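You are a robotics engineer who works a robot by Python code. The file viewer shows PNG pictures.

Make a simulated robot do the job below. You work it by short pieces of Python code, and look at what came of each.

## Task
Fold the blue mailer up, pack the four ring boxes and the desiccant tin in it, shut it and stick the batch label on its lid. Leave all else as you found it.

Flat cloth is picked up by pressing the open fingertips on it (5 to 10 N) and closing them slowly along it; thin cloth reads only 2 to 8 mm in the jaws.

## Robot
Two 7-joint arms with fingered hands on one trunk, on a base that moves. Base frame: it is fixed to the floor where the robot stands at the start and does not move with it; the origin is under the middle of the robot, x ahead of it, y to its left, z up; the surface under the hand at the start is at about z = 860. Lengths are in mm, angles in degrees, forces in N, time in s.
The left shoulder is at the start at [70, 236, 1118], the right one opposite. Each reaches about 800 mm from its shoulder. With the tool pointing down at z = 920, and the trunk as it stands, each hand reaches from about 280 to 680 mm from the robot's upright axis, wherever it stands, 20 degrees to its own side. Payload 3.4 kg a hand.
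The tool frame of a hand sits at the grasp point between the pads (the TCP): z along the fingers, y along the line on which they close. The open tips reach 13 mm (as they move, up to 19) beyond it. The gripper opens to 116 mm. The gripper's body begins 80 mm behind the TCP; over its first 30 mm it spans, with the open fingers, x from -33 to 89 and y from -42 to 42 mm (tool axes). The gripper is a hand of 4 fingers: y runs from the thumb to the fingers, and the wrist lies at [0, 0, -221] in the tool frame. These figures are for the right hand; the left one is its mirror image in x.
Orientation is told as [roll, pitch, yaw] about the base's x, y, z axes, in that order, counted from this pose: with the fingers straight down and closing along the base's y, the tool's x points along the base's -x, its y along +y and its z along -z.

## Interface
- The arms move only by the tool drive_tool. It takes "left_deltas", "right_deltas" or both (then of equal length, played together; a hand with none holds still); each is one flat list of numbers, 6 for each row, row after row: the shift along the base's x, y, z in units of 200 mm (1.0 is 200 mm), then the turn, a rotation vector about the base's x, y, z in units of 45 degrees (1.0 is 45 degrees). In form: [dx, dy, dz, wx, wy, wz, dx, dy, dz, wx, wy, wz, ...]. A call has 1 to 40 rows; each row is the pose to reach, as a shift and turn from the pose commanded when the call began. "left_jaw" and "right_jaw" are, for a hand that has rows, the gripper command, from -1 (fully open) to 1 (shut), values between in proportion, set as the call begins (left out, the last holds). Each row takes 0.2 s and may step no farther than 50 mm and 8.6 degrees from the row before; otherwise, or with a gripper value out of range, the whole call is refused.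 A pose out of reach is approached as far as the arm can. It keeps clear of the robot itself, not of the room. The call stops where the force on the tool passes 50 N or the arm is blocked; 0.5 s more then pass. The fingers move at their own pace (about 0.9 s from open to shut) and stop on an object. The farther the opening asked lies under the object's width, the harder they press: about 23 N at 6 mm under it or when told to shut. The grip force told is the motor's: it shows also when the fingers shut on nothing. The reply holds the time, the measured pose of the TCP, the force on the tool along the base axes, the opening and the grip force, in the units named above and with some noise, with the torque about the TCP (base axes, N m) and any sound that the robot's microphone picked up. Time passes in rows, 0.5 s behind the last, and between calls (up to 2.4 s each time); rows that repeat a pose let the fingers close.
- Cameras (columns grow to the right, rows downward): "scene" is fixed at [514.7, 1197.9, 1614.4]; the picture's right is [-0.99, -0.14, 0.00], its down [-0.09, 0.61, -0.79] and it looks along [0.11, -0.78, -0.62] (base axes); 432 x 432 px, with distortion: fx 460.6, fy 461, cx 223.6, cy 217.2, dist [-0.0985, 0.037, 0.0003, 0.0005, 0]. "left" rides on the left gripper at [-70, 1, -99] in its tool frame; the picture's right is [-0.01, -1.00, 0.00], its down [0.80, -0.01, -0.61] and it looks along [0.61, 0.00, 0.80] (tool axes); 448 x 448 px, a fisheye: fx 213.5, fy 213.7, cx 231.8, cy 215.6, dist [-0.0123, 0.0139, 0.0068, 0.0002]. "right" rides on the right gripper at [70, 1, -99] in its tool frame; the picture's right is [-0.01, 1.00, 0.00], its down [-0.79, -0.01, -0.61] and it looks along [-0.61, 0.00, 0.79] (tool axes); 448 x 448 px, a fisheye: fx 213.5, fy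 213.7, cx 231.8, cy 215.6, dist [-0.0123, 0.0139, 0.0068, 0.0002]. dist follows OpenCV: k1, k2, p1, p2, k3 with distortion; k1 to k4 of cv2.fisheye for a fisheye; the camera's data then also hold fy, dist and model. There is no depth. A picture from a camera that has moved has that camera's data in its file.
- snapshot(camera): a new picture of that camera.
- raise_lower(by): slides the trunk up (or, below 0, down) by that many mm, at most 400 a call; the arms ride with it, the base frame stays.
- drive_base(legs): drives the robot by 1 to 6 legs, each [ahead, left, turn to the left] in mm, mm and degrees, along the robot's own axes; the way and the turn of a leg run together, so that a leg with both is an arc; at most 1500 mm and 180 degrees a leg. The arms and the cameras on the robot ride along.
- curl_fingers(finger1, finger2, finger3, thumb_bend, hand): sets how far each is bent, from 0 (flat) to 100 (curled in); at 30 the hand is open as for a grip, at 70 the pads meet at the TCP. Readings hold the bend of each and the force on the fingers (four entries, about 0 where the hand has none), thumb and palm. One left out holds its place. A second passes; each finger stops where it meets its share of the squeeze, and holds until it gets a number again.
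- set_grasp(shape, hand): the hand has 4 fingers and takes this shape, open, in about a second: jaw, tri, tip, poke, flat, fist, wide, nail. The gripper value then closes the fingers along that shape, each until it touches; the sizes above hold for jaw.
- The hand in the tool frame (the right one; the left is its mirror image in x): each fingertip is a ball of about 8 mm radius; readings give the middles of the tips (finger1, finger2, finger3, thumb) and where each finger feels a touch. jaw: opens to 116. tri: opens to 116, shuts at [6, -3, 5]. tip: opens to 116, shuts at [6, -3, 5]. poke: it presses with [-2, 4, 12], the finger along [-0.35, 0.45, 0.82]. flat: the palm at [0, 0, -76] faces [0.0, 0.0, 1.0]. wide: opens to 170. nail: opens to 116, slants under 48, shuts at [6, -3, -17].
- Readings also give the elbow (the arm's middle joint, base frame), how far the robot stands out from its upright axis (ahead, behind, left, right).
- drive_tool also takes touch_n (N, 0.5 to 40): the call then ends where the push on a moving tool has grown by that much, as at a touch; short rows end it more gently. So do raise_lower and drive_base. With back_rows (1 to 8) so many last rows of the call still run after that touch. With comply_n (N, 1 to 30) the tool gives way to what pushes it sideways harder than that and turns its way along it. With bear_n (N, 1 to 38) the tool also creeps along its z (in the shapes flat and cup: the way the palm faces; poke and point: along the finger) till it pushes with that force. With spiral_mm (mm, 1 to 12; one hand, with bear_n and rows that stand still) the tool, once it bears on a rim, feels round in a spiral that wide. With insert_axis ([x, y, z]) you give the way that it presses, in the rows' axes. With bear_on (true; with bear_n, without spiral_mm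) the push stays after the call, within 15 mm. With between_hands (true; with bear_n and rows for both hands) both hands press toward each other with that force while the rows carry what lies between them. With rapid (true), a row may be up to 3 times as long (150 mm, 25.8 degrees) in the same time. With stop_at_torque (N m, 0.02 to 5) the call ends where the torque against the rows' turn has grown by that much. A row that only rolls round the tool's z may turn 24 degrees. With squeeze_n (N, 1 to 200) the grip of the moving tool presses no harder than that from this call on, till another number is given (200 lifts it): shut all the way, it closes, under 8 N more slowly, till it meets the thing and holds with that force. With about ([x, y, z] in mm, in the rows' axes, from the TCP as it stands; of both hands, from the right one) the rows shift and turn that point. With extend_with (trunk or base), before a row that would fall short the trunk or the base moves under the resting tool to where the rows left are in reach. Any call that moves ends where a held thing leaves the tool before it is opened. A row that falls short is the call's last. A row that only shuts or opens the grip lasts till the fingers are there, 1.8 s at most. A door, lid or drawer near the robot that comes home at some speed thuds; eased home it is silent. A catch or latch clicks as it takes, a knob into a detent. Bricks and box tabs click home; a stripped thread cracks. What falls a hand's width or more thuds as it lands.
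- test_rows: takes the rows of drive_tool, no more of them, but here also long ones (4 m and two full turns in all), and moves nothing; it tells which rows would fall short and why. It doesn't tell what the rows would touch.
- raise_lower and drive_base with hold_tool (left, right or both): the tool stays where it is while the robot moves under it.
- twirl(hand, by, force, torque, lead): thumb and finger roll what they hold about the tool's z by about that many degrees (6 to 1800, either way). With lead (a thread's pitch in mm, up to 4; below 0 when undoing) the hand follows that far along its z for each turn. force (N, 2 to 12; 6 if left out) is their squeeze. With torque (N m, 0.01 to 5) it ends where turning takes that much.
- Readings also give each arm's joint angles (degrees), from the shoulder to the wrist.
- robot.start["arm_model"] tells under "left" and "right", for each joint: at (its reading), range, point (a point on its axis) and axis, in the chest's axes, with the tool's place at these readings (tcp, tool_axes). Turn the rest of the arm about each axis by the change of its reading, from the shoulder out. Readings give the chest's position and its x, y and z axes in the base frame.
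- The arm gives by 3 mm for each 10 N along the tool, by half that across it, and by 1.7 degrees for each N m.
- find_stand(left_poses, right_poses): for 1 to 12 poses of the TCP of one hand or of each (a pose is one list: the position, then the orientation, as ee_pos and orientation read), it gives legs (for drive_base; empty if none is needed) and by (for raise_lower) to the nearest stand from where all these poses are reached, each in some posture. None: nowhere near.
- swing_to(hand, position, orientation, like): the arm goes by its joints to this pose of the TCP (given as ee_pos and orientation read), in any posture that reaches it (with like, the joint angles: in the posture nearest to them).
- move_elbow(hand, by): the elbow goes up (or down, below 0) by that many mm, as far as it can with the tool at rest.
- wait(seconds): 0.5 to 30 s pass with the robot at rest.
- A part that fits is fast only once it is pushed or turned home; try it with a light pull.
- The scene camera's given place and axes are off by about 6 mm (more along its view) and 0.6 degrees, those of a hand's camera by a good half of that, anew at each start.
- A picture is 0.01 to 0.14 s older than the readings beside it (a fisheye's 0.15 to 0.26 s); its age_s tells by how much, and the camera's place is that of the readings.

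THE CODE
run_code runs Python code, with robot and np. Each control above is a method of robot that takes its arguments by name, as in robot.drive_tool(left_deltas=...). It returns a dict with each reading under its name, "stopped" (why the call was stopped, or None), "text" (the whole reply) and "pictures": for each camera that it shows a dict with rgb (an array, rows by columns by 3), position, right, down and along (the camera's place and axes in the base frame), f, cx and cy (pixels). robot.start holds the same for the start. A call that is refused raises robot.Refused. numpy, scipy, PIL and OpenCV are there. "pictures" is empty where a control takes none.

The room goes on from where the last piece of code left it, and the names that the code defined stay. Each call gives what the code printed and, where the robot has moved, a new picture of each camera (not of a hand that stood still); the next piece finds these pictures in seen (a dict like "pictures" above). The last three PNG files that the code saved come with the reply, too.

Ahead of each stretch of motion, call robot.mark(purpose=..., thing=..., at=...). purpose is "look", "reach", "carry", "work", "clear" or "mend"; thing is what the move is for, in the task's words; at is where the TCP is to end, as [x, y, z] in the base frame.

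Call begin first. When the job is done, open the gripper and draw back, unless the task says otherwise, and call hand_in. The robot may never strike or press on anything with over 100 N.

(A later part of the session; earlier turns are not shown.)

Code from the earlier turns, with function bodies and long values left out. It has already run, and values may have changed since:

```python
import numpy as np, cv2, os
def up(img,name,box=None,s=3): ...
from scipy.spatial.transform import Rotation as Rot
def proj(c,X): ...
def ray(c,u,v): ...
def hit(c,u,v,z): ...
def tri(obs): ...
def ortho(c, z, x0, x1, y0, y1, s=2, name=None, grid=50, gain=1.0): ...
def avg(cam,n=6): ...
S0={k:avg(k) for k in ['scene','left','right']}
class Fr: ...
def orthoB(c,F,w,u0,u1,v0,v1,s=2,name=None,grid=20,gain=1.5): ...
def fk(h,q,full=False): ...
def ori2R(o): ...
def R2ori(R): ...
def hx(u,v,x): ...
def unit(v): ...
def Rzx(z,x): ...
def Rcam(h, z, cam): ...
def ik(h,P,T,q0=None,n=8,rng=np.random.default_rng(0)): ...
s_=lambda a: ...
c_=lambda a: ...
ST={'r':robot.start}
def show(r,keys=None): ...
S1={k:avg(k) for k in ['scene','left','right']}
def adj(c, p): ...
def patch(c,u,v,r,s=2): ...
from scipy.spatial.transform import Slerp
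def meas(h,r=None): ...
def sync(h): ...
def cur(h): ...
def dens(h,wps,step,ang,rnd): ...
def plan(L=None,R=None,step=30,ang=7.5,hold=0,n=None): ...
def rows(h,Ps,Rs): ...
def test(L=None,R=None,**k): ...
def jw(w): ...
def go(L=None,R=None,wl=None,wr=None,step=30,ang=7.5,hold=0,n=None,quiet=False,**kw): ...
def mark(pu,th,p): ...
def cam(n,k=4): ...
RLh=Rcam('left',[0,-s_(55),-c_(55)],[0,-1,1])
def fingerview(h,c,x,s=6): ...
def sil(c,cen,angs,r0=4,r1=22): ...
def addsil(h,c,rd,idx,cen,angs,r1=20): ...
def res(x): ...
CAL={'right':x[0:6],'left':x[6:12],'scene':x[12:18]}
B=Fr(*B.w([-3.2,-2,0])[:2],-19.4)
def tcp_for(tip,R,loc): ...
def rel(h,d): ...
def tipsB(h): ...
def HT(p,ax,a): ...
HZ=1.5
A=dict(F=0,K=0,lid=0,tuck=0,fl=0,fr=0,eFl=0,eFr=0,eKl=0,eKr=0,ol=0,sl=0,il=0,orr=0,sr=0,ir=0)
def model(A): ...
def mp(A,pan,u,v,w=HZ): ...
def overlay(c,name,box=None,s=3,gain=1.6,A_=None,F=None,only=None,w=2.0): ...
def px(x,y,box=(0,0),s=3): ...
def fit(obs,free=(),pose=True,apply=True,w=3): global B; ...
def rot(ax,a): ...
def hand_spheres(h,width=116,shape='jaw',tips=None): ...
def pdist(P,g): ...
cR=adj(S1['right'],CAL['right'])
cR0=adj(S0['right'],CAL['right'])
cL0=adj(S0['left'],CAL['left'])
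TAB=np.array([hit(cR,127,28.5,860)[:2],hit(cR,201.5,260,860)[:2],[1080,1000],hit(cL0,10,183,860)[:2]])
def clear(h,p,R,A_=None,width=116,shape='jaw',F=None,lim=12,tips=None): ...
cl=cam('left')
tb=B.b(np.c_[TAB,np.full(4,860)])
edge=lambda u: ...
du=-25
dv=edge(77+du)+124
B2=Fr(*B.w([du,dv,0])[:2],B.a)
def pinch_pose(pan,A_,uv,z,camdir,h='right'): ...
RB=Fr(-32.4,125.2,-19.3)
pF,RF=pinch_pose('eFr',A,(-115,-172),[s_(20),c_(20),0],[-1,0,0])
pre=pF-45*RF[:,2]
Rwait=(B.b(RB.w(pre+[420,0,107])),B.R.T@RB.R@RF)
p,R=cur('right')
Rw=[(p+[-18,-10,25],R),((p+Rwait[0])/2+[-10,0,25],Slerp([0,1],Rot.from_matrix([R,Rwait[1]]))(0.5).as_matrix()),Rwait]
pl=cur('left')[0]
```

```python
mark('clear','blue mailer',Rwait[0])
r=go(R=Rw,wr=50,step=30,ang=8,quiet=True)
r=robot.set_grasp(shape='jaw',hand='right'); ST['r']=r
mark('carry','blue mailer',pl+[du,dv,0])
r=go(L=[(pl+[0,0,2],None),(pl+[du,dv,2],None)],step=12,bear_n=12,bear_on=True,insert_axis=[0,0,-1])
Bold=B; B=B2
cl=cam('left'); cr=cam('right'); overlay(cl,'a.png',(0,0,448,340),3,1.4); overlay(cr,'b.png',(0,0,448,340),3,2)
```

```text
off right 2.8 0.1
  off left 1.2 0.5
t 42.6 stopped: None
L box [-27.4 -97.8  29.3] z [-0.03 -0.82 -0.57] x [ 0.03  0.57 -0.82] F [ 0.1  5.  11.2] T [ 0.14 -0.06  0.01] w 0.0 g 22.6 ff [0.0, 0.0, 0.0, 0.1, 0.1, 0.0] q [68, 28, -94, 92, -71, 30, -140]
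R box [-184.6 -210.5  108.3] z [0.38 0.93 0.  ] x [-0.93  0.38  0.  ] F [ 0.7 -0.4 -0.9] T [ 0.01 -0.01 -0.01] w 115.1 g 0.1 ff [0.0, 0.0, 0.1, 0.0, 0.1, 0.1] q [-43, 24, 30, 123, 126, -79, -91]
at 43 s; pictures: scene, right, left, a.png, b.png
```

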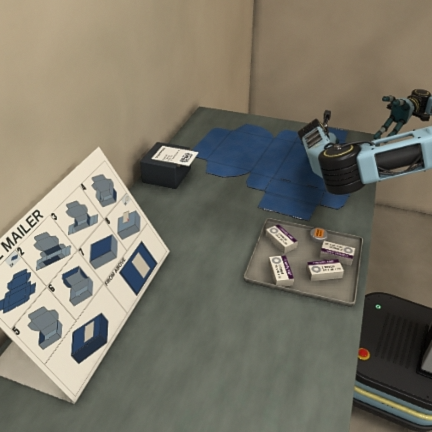

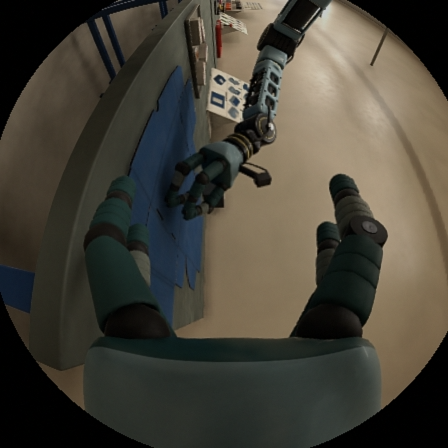

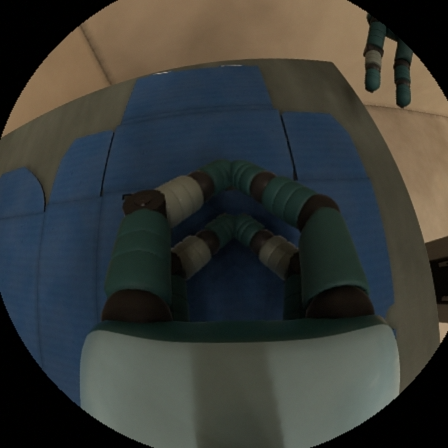

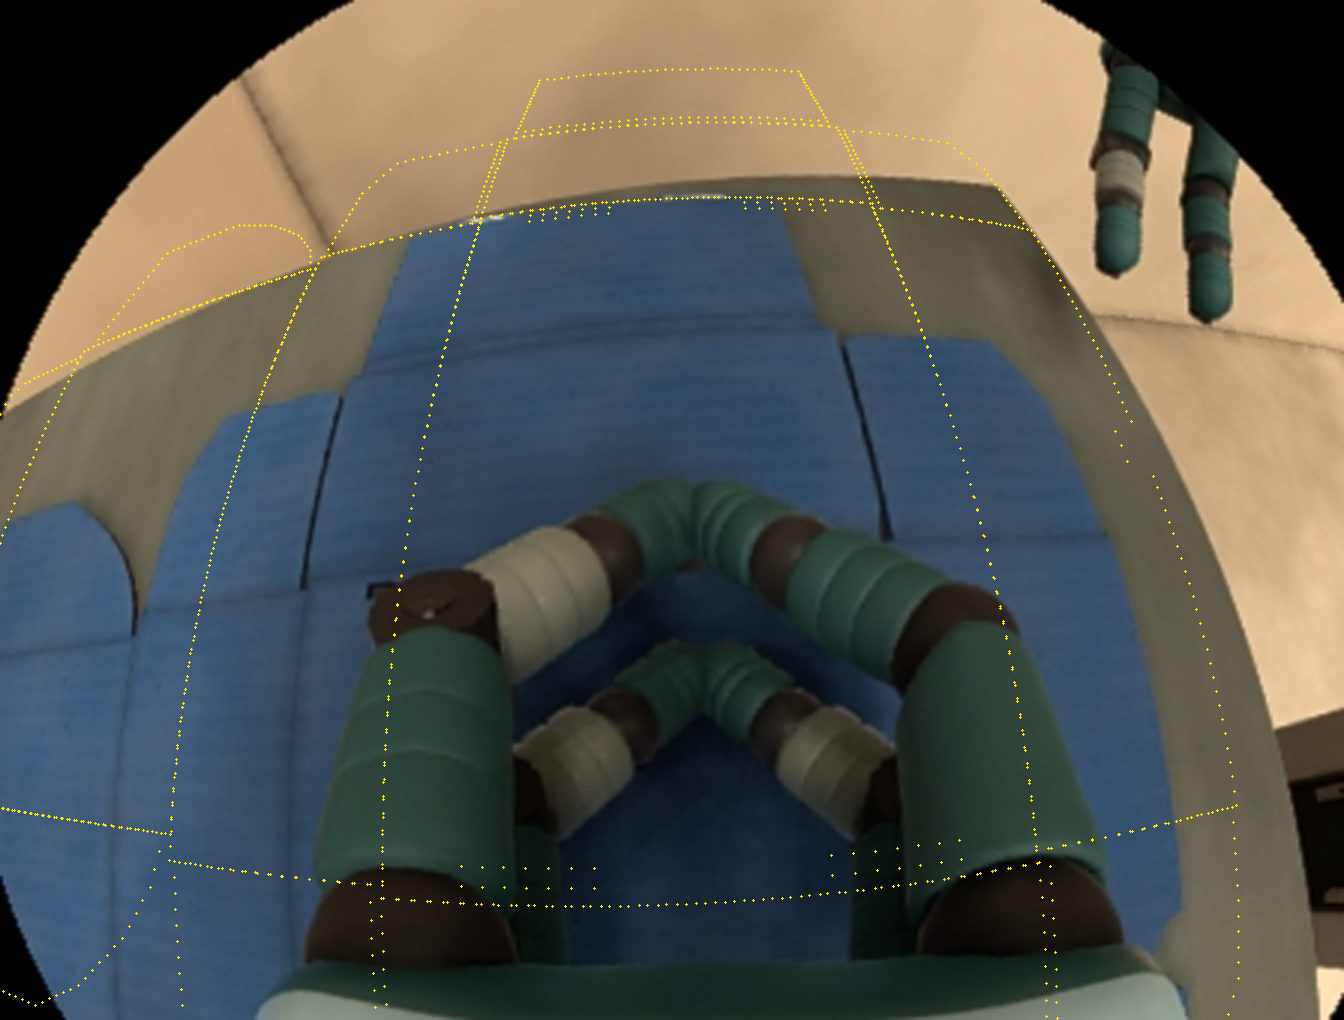

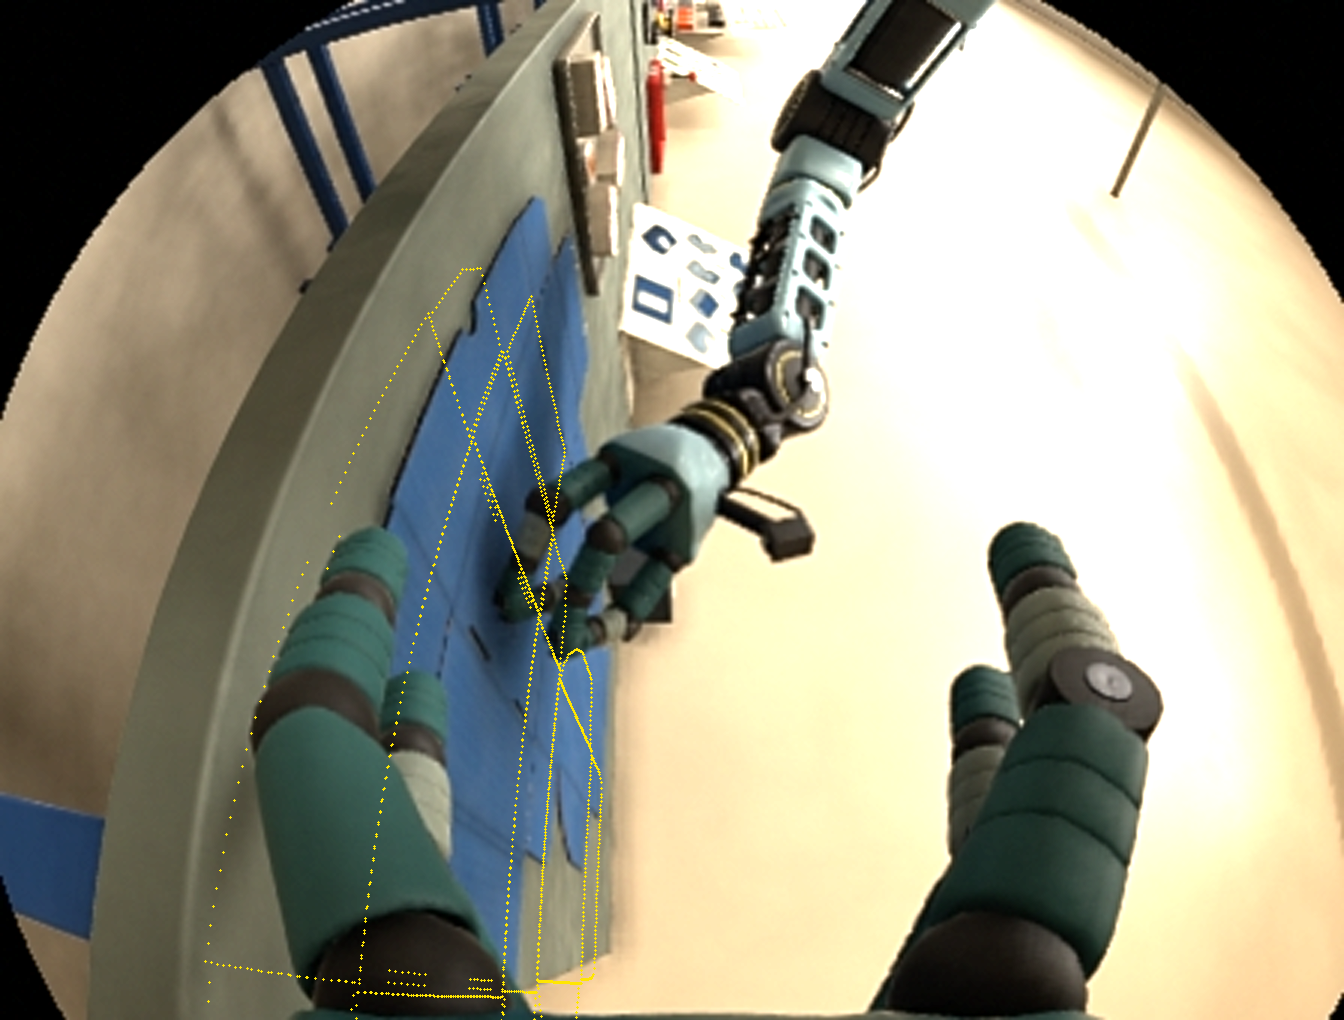

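```python
B=Bold
fit([(cl,'base',(77.5,-120),px(304,588)),(cl,'base',(-77.5,-120),px(887,540)),(cl,'F',(-150.5,-117.5),px(1110,536)),(cl,'ir',(-72,-272),px(785,206)),(cl,'ir',(72,-272),px(413,240)),(cl,'lid',(151,-111),px(134,634)),(cl,'orr',(-78,-194),px(836,329))])
mark('mend','blue mailer',[0,50,30])
r=go(L=[(rel('left',[0,0,16]),None),([0,50,40],RLh),([0,50,33],RLh)],wl=108,step=25,quiet=True)
r=go(L=[([0,50,29],RLh)],n=1,hold=3,bear_n=14,bear_on=True,insert_axis=[0,0,-1]); print(tipsB('left'))
cl=cam('left'); overlay(cl,'a.png',(0,0,448,340),3,1.4)
```

```text
fit [ 1.3 -5.8  1.4] {} res [ 1.8 -1.  -0.5 -0.7  0.8  2.2 -2.1 -1.4  0.2 -0.3 -0.3  0.9 -0.2  1.2]
  off left 3.4 0.4
  off left 3.8 0.4
t 45.7 stopped: None
L box [ 0.6 50.3 28.4] z [ 0.   -0.82 -0.57] x [-0.    0.57 -0.82] F [-0.6 -1.3 15.9] T [ 0.03  0.06 -0.03] w 108.8 g 0.1 ff [0.0, 7.5, 8.5, 0.1, 0.0, 0.0] q [62, 50, -85, 97, -58, 39, -158]
R box [-191.5 -202.   107.8] z [0.4  0.92 0.  ] x [-0.92  0.4  -0.  ] F [-0.2 -0.8 -0.2] T [0. 0. 0.] w 115.1 g 0.0 ff [0.0, 0.1, 0.0, 0.1, 0.1, 0.0] q [-43, 24, 30, 123, 127, -80, -91]
  >> left_touch: [-, [23.2, 68.5, 11.6], [23.1, -67.6, 10.4], -]
[[ 62.5  35.3  40.7]
 [ 61.1  57.1   9.6]
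 [-61.1  57.6   9.9]
 [-60.7  35.5  41.1]]
at 46 s; pictures: scene, left, a.png
```

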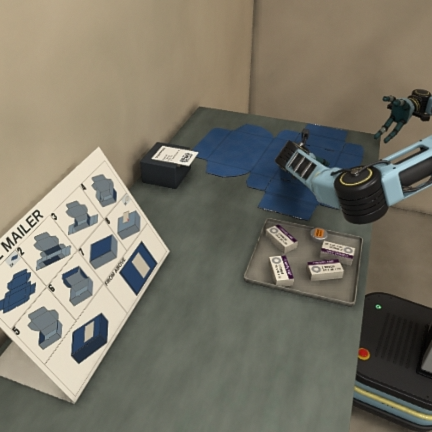

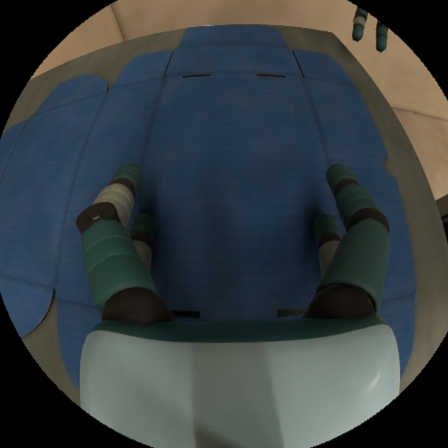

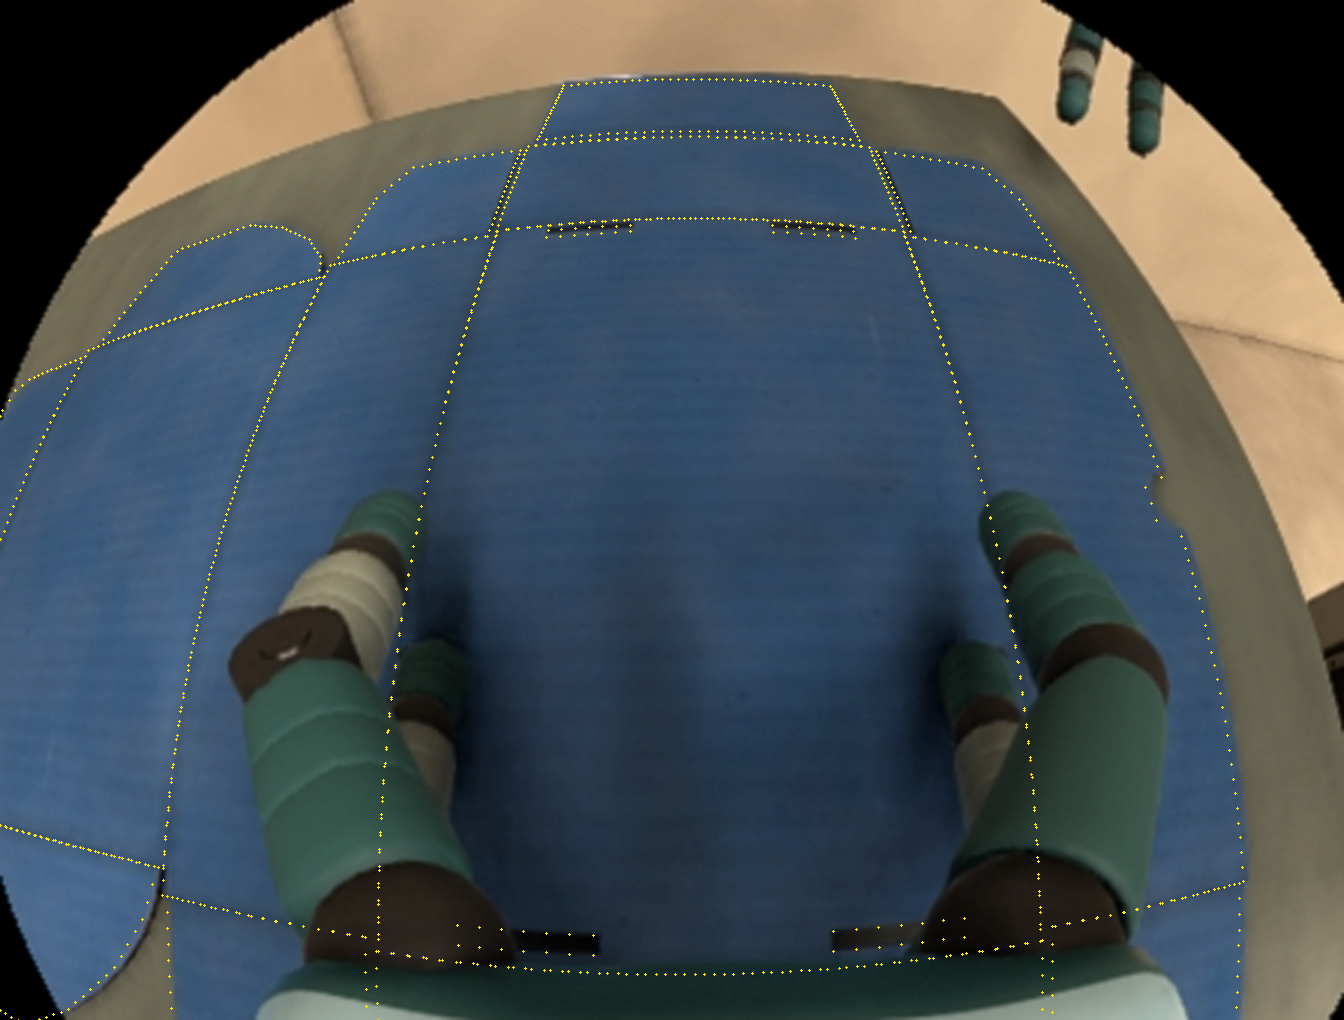

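```python
BT=Fr(335.5,-185.2,-10.2)
pl,Rl=cur('left'); pl=np.array([0,50,pl[2]+3])
B_start=B
def dragpose(f):
    Fm=Fr(*(B_start.o+(BT.o-B_start.o)*f)[:2],B_start.a+(BT.a-B_start.a)*f); return (B.b(Fm.w(pl)),B.R.T@Fm.R@RLh)
mark('carry','blue mailer',dragpose(1)[0])
r=go(L=[dragpose(0.0),dragpose(0.2)],wl=116,step=8,bear_n=6,bear_on=True,insert_axis=[0,0,-1]); print(tipsB('left'))
f=0.2; Fm=Fr(*(B_start.o+(BT.o-B_start.o)*f)[:2],B_start.a+(BT.a-B_start.a)*f)
cl=cam('left'); overlay(cl,'a.png',(0,0,448,340),3,1.4,F=Fm)
```

```text
off left 1.8 0.5
t 47.4 stopped: None
L box [-6.3 17.7 27.6] z [ 0.01 -0.82 -0.58] x [-0.01  0.58 -0.82] F [1.1 1.6 4.5] T [ 0.09 -0.13 -0.01] w 115.9 g 0.0 ff [0.0, 3.1, 1.3, 0.0, 0.1, 0.0] q [64, 46, -88, 99, -64, 35, -151]
R box [-189.9 -201.4  108.5] z [0.4  0.92 0.  ] x [-0.92  0.4   0.  ] F [ 0.1  0.  -0.1] T [0.   0.03 0.  ] w 115.1 g 0.1 ff [0.1, 0.0, 0.0, 0.0, 0.0, 0.0] q [-43, 24, 30, 123, 127, -80, -91]
  >> left_touch: [-, [23.9, 73.2, 8.4], [24.2, -66.9, 7.2], -]
[[ 60.2   3.3  40.5]
 [ 61.6  26.4   9.7]
 [-73.9  25.2  10.7]
 [-71.3   1.5  40.6]]
at 47 s; pictures: scene, left, a.png
```

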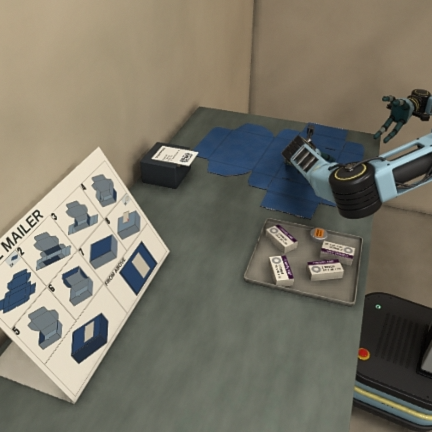

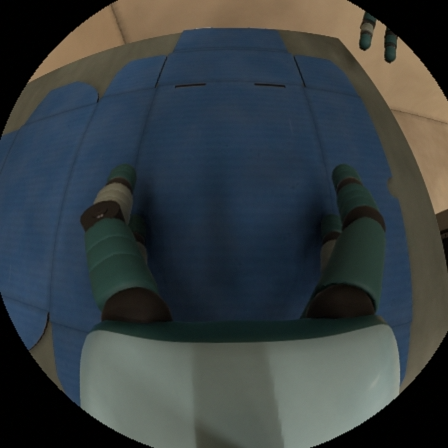

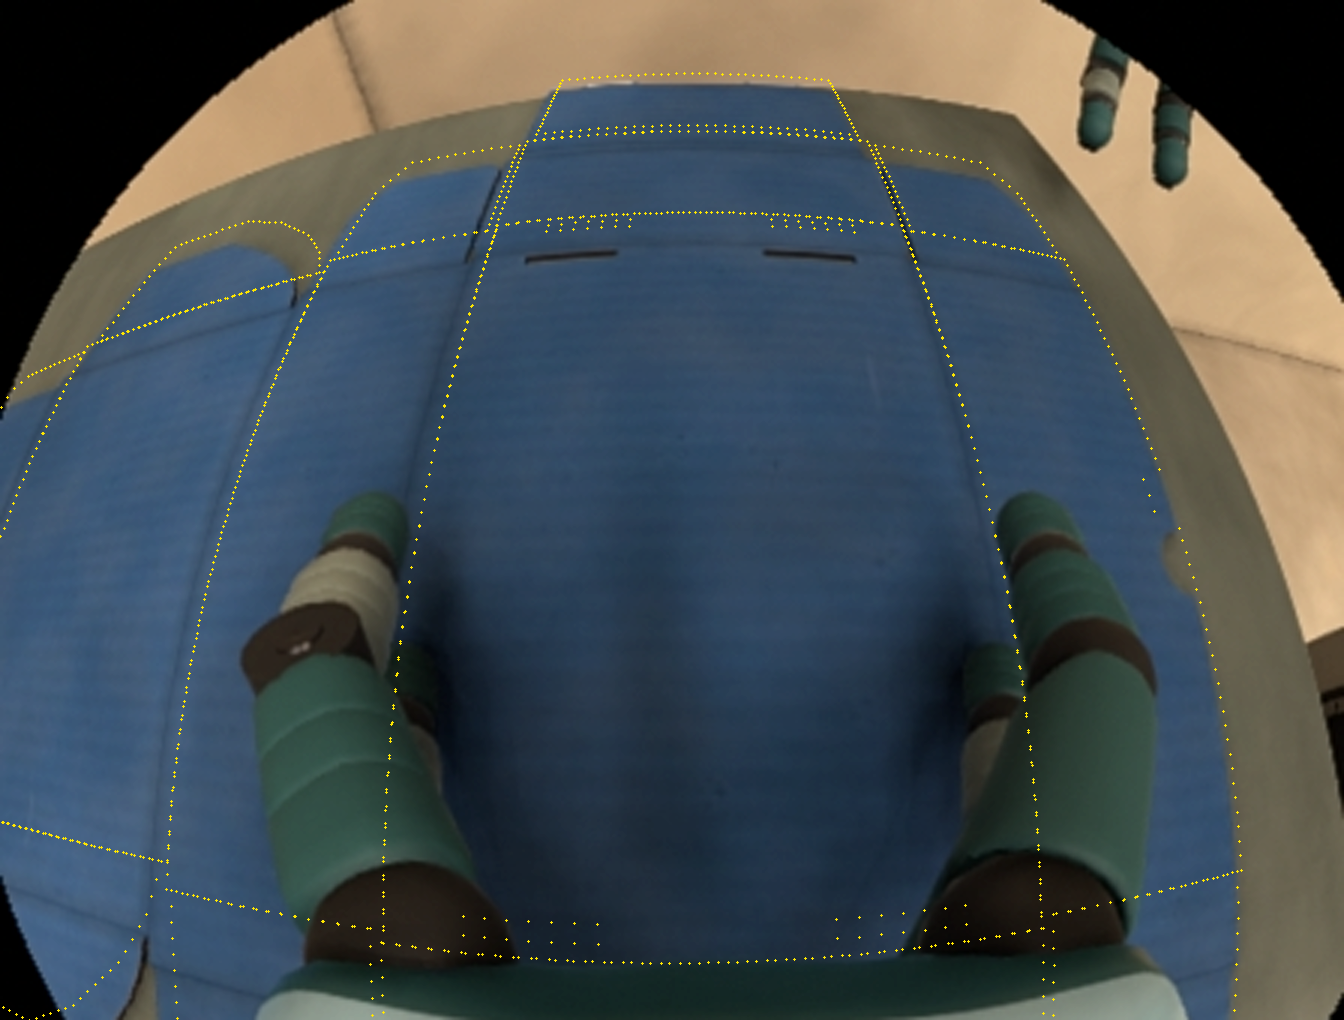

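```python
fit([(cl,'base',(57,-114.2),px(526,261)),(cl,'base',(26,-114.2),px(616,253)),(cl,'base',(-26,-114.2),px(764,253)),(cl,'base',(-57,-114.2),px(855,259)),(cl,'lid',(151,-111),px(294,305)),(cl,'F',(-141,0),px(1162,560))])
RLv=Rcam('left',[0,0,-1],[0,-1,0])
mark('mend','blue mailer',[0,45,16])
r=go(L=[(rel('left',[0,4,8]),None),([0,45,22],RLv)],step=25,quiet=True)
r=go(L=[([0,45,16],RLv)],n=1,hold=3,bear_n=12,bear_on=True,insert_axis=[0,0,-1]); print(tipsB('left'))
B_start=B; pl=np.array([0,45,cur('left')[0][2]])
def Fmid(f): return Fr(*(B_start.o+(BT.o-B_start.o)*f)[:2],B_start.a+(BT.a-B_start.a)*f)
def dragpose(f): Fm=Fmid(f); return (B.b(Fm.w(pl)),B.R.T@Fm.R@RLv)
mark('carry','blue mailer',dragpose(1)[0])
r=go(L=[dragpose(0.35)],step=10,bear_n=12,bear_on=True,insert_axis=[0,0,-1]); print(tipsB('left'))
cl=cam('left'); overlay(cl,'a.png',(0,0,448,340),3,1.4,F=Fmid(0.35))
```

```text
fit [ -1.3 -10.7   0.7] {} res [ 0.3  0.1 -0.5  0.6  0.6  0.5 -0.5  0.5  1.1  0.1 -0.8 -0.5]
  off left 2.5 0.3
  off left 8.6 0.4
t 51.4 stopped: None
L box [-0.2 45.4 12.2] z [-0. -0. -1.] x [ 0.  1. -0.] F [-0.4  1.5 16.1] T [ 0.04 -0.06  0.02] w 115.9 g 0.0 ff [3.3, 4.4, 3.7, 0.0, 3.1, 0.0] q [90, 17, -107, 86, -89, 72, -106]
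R box [-191.1 -188.2  107. ] z [0.41 0.91 0.  ] x [-0.91  0.41  0.  ] F [0.6 0.2 0.3] T [-0.    0.05  0.02] w 115.1 g 0.1 ff [0.1, 0.1, 0.1, 0.1, 0.0, 0.0] q [-43, 24, 30, 122, 126, -80, -91]
  >> left_touch: [[-18.9, 66.7, 9.8], [19.3, 67.1, 10.1], [19.0, -65.7, 9.9], [-18.1, -66.2, 11.3]]
[[ 66.2  26.5   8.2]
 [ 67.3  64.2   7.6]
 [-66.   64.    7.3]
 [-66.9  27.3   7.3]]
  off left 3.7 0.2
t 53.4 stopped: None
L box [-9.6 -7.6 13.9] z [-0.  0. -1.] x [-0.03  1.    0.  ] F [-0.7  5.3 11.6] T [0.02 0.03 0.  ] w 115.8 g 0.1 ff [3.0, 2.8, 2.4, 0.0, 4.2, 0.1] q [88, 7, -106, 79, -88, 74, -102]
R box [-190.7 -187.7  107.3] z [ 0.42  0.91 -0.  ] x [-0.91  0.42  0.  ] F [ 0.3 -0.2 -0.1] T [ 0.01 -0.04  0.02] w 115.1 g 0.0 ff [0.0, 0.0, 0.1, 0.1, 0.0, 0.0] q [-43, 24, 30, 122, 126, -80, -91]
  >> left_touch: [[-18.6, 66.0, 11.5], [19.2, 66.5, 10.9], [19.5, -65.5, 11.0], [-19.1, -65.5, 11.2]]
[[ 57.3 -24.6   8.7]
 [ 56.1  13.3   9.3]
 [-76.    9.    9. ]
 [-74.3 -28.4   8.9]]
at 53 s; pictures: scene, left, a.png
```

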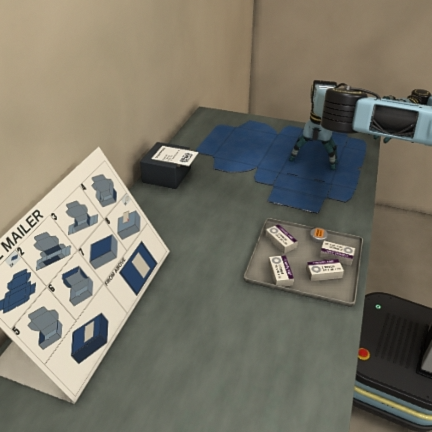

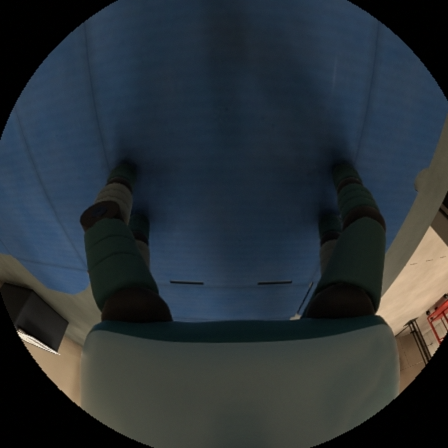

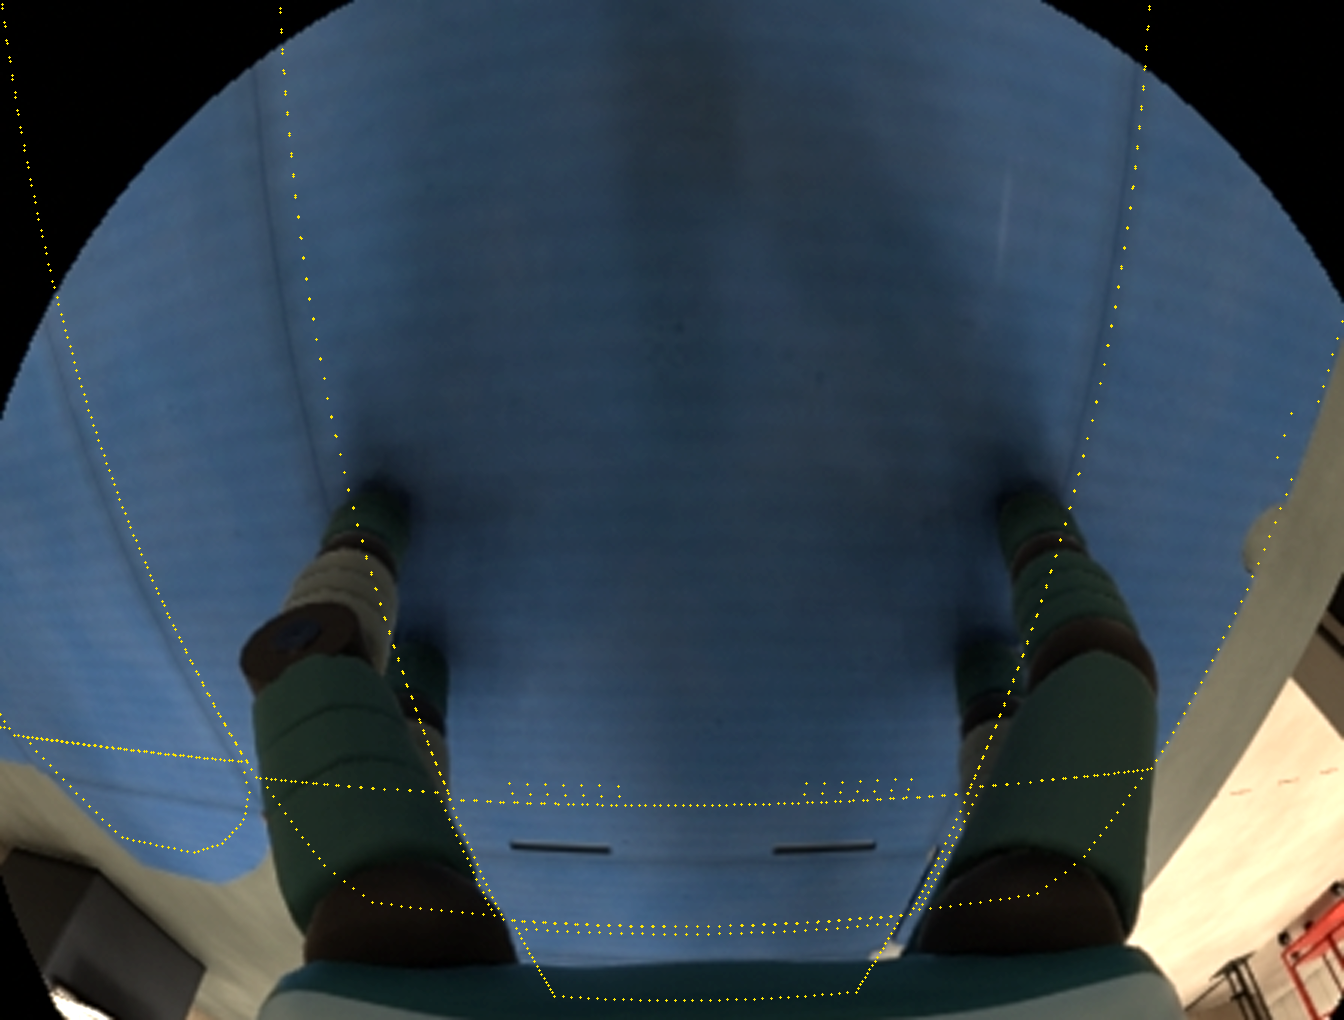

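```python
cr=cam('right'); sc=cam('scene')
fit([(cl,'base',(57,114.2),px(511,846)),(cl,'base',(26,114.2),px(610,851)),(cl,'base',(-26,114.2),px(774,851)),(cl,'base',(-57,114.2),px(875,846)),(cl,'F',(-141,0),px(1243,548)),(cl,'lid',(151,111),px(265,817))])
overlay(sc,'a.png',(180,90,400,240),6,1.6)
tb=B.b(np.c_[TAB,np.full(4,860)]); print(B.o,B.a,tb.round(),[round(edge(u),1) for u in (-72,0,72)], BT.b(B.o))
RBt=Fr(*BT.w([-420,0,0])[:2],BT.a); print(RBt.o, RB.b(RBt.o))
```

```text
fit [ -8.4 -25.1   0.3] {} res [ 0.5 -0.1 -0.2 -0.1  1.1  0.2 -0.7  0.6 -0.9 -0.4  0.3 -1. ]
[389.02404305 -66.88674704 860.        ] -14.627694493519764 [[-177. -265.    0.]
 [ 500. -213.    0.]
 [ 399. 1207.    0.]
 [-270.  941.    0.]] [np.float64(-257.2), np.float64(-251.6), np.float64(-246.0)] [ 31.72665641 125.92167519   0.        ]
[ -77.86215535 -110.82440907  860.        ] [  35.10223875 -237.78595854    0.        ]
at 53 s; pictures: a.png
```

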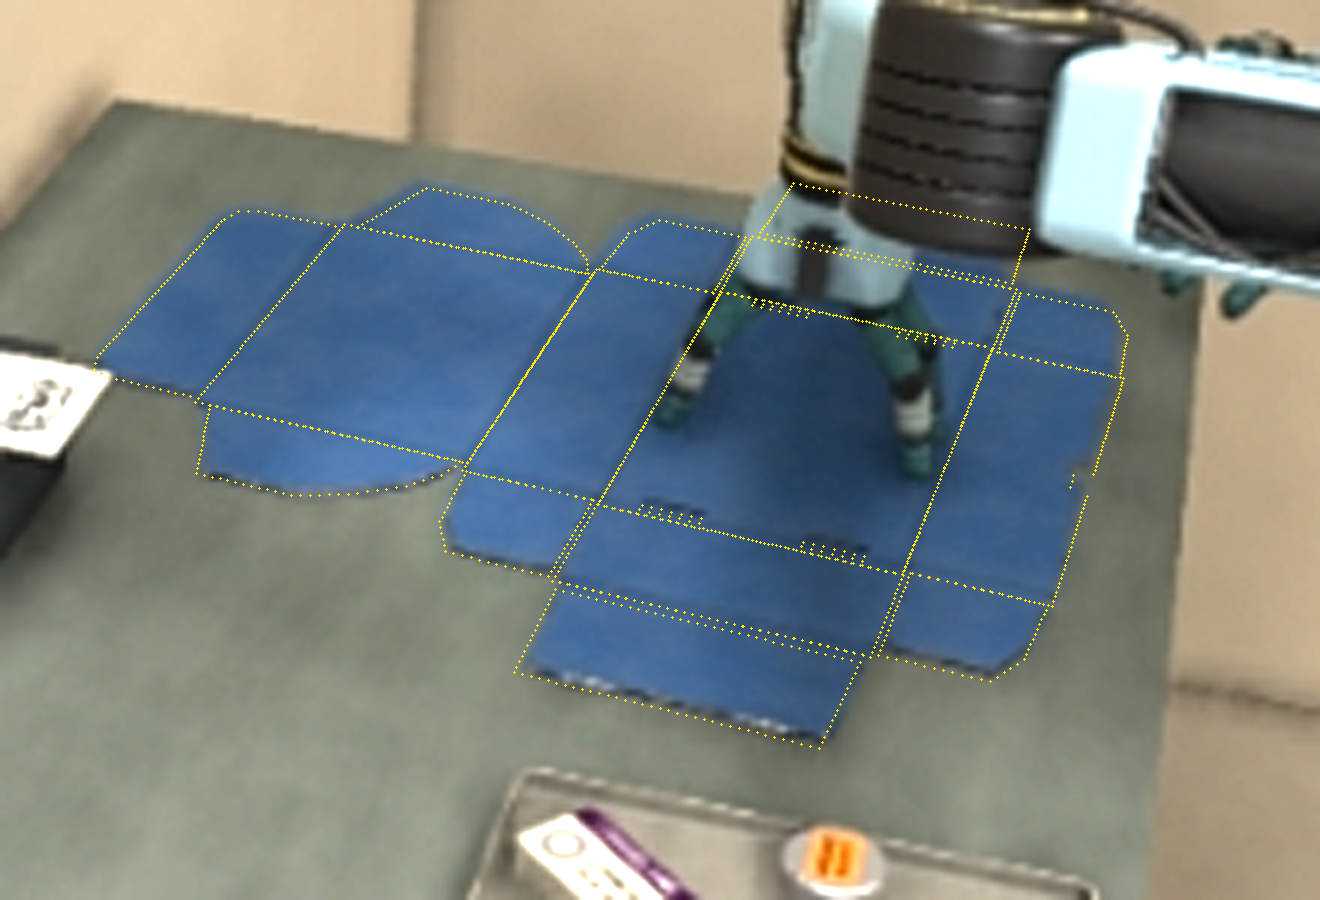

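```python
p,R=cur('left')
mark('carry','blue mailer',p+[0,-45,0])
r=go(L=[(p+[-5,-45,0],None)],step=12,bear_n=14,insert_axis=[0,0,-1],quiet=True)
Lwait=(B.b(RB.w([423,55,146])),B.R.T@RB.R@RLh)
mark('clear','blue mailer',Lwait[0])
r=go(L=[(rel('left',[0,0,25]),None),Lwait],step=30,quiet=True)
RBt=Fr(*BT.w([-423,0,0])[:2],BT.a); d=RB.b(RBt.o)[:2]; th=np.radians(BT.a-RB.a)
V=np.array([[np.sin(th)/th,-(1-np.cos(th))/th],[(1-np.cos(th))/th,np.sin(th)/th]]); a=np.linalg.solve(V,d)
mark('reach','blue mailer',B.b(BT.w([-132,-219,108])))
r=robot.drive_base(legs=[[float(a[0]),float(a[1]),float(np.degrees(th))]]); show(r); print(r['robot x, y, heading'])
for h in ['left','right']: sync(h)
B=Fr(*B.w([-2,-21,0])[:2],B.a)
cl=cam('left'); cr=cam('right'); overlay(cl,'a.png',(0,0,448,340),3,1.4); overlay(cr,'b.png',(0,0,448,340),3,1.6)
```

```text
off left 2.5 0.3
t 59.6 stopped: None
L box [-25.1 -75.8 144.1] z [ 0.06 -0.82 -0.57] x [-0.04  0.57 -0.82] F [-0.3 -0.1 -0.3] T [-0.01  0.01 -0.02] w 115.4 g 0.0 ff [0.0, 0.1, 0.0, 0.1, 0.0, 0.0] q [71, 61, -80, 114, -59, 47, -145]
R box [-136.  -356.3  108. ] z [0.27 0.96 0.  ] x [-0.96  0.27  0.  ] F [ 0.4 -0.3  0.4] T [-0.01  0.01 -0.02] w 115.1 g 0.0 ff [0.0, 0.0, 0.1, 0.0, 0.0, 0.0] q [-43, 23, 30, 122, 126, -80, -91]
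[-83.5, -108.0, -10.1]
at 60 s; pictures: scene, right, left, a.png, b.png
```

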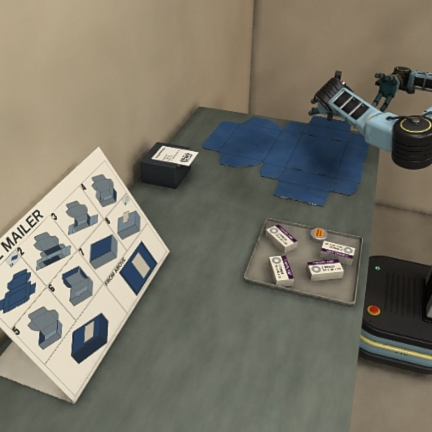

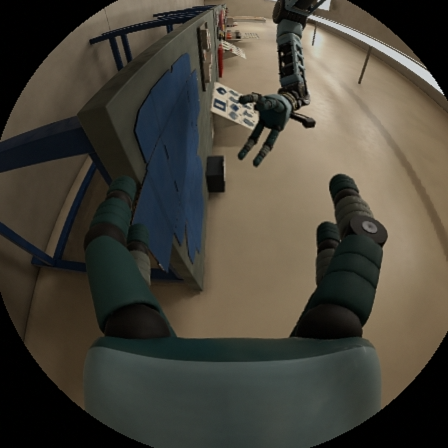

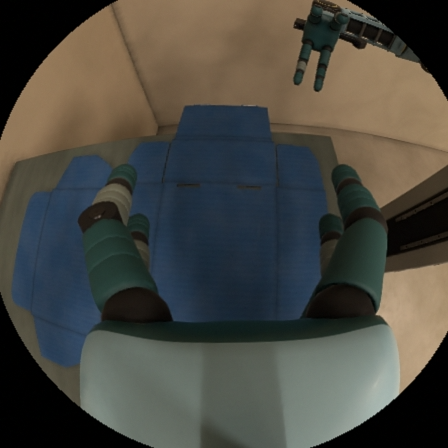

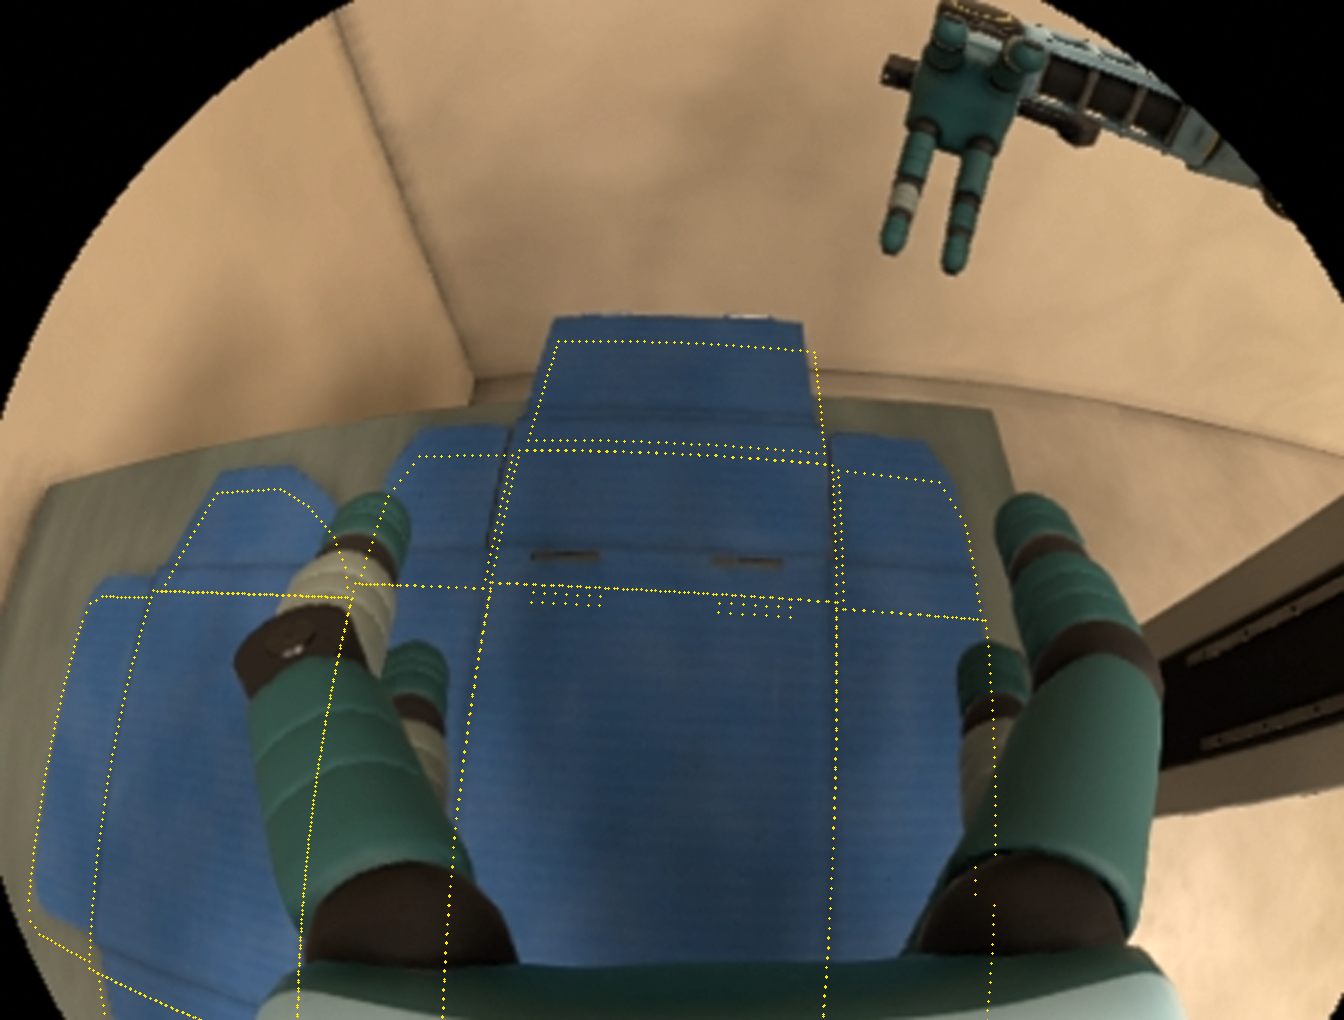

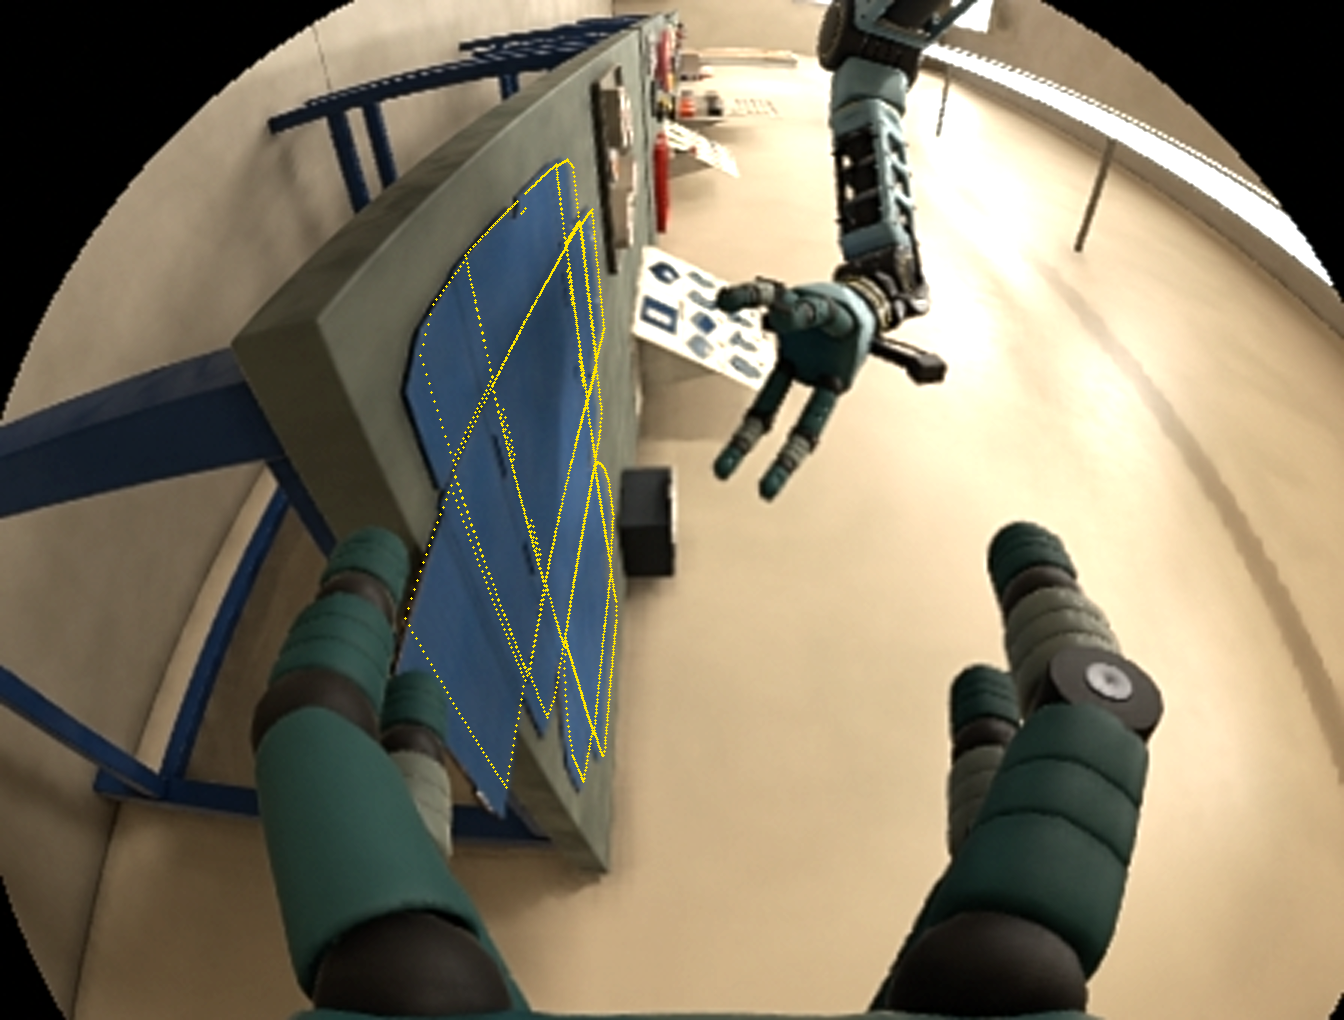

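```python
fit([(cl,'base',(57,-114.2),px(531,556)),(cl,'base',(26,-114.2),px(600,557)),(cl,'base',(-26,-114.2),px(714,561)),(cl,'base',(-57,-114.2),px(783,565)),(cl,'ir',(72,-272),px(555,318)),(cl,'ir',(-72,-272),px(801,323)),(cl,'fr',(274,-174),px(222,470)),(cl,'eFr',(-134,-191),px(925,440)),(cr,'eFr',(-134,-191),px(405,392))])
print('table corner',B.b(hit(cl,*px(991,409),860)).round(),B.b(hit(cr,*px(318,320),860)).round(),'far',B.b(hit(cl,*px(50,486),860)).round(),B.b(np.c_[TAB,np.full(4,860)]).round()[:2])
print(BT.b(B.o),B.a)
Rp=Rcam('right',[s_(12),c_(12),0],[-1,0,0])
pp=np.array([-10,-250,1.5])-5*Rp[:,2]
mark('reach','blue mailer',pp)
r=robot.raise_lower(by=-107); show(r); print(r['right_elbow'],r['left_elbow'],r['chest position'])
for h in ['left','right']: sync(h)
Rw=[(pp-45*Rp[:,2]+[-10,0,0],Rp),(pp,Rp)]
test(None,Rw); print(clear('right',pp,Rp,width=3),clear('right',pp,Rp,width=70))
```

```text
fit [  1.1 -21.3   1.1] {} res [ 0.4 -0.1 -0.5  0.   0.2  0.1  0.3 -0.1 -0.2 -0.1  0.5  0.2 -0.3 -0.1
  0.5  0.8  0.2  1.4]
table corner [-180. -224.    0.] [-183. -222.    0.] far [ 488. -184.    0.] [[-180. -220.    0.]
 [ 498. -180.    0.]]
[27.5184259  83.79111351  0.        ] -13.560710703090248
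t 61.5 stopped: None
L box [-25.3 -30.8  38.4] z [ 0.05 -0.82 -0.57] x [-0.03  0.57 -0.82] F [-0.8 -0.6  0.5] T [0.01 0.01 0.  ] w 115.4 g 0.0 ff [0.0, 0.0, 0.0, 0.0, 0.0, 0.1] q [71, 61, -80, 114, -59, 47, -145]
R box [-140.8 -309.4    0.9] z [ 0.29  0.96 -0.  ] x [-0.96  0.29  0.  ] F [ 0.1  0.2 -1.4] T [ 0.01 -0.01 -0.02] w 115.1 g 0.0 ff [0.1, 0.0, 0.0, 0.1, 0.0, 0.0] q [-43, 23, 30, 122, 126, -80, -91]
[-221.9, -446.7, 892.2] [217.1, 308.1, 1043.8] [-82.3, -109.0, 1088.4]
TEST 6 every row is in reach
right fingertips at the last pose, as now bent (base frame): [[290.0, -341.0, 928.0], [325.0, -357.0, 928.0], [325.0, -357.0, 796.0], [290.0, -340.0, 796.0]]
[('ir', 'tip0', 0.0)] []
at 61 s; pictures: scene, right, left
```

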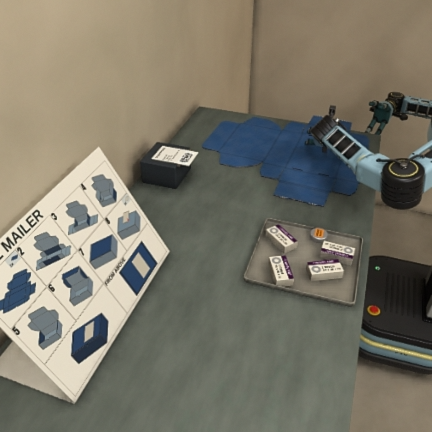

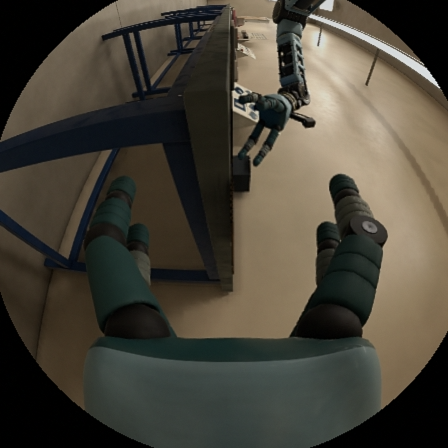

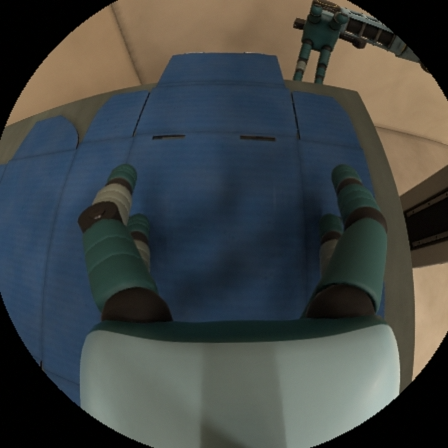

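```python
r=go(R=Rw,wr=50,step=30,quiet=True)
r=go(R=[(pp,Rp)],wr=0,n=1); print(tipsB('right'))
tgt=(B.b(BT.w(pp)),B.R.T@BT.R@Rp)
mark('carry','blue mailer',tgt[0])
r=go(R=[tgt],step=15)
B=BT
cl=cam('left'); cr=cam('right'); overlay(cl,'a.png',(0,0,448,340),3,1.4)
```

```text
t 64.7 stopped: None
L box [-25.3 -31.6  37.6] z [ 0.05 -0.82 -0.57] x [-0.03  0.57 -0.82] F [-0.2  0.1  0.2] T [-0.02  0.05  0.01] w 115.4 g 0.0 ff [0.0, 0.0, 0.1, 0.0, 0.0, 0.0] q [71, 61, -80, 115, -59, 47, -145]
R box [ -11.2 -254.6    0.9] z [0.21 0.98 0.  ] x [-0.98  0.21 -0.  ] F [-1.   0.3  0.1] T [-0.01 -0.    0.01] w 31.1 g 0.0 ff [0.1, 0.0, 0.0, 0.1, 0.1, 0.0] q [-9, 31, 6, 104, 120, -73, -84]
[[ -29.2 -247.8   25.2]
 [   8.4 -254.1   24.3]
 [   9.  -253.8  -23.3]
 [ -28.4 -246.6  -22.1]]
t 66.5 stopped: None
L box [-25.2 -31.9  37.5] z [ 0.04 -0.82 -0.57] x [-0.03  0.57 -0.82] F [-0.  -0.4 -0.4] T [ 0.04  0.01 -0.01] w 115.4 g 0.0 ff [0.0, 0.1, 0.1, 0.0, 0.0, 0.0] q [71, 61, -80, 115, -59, 47, -145]
R box [ -18.9 -340.9    1.9] z [ 0.15  0.99 -0.  ] x [-0.99  0.15  0.  ] F [-0.7  0.3 -0.3] T [-0.01 -0.   -0.03] w 0.0 g 23.1 ff [0.0, 0.0, 0.0, 0.1, 0.0, 0.0] q [-8, 38, 13, 92, 128, -87, -88]
at 67 s; pictures: scene, right, a.png
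```

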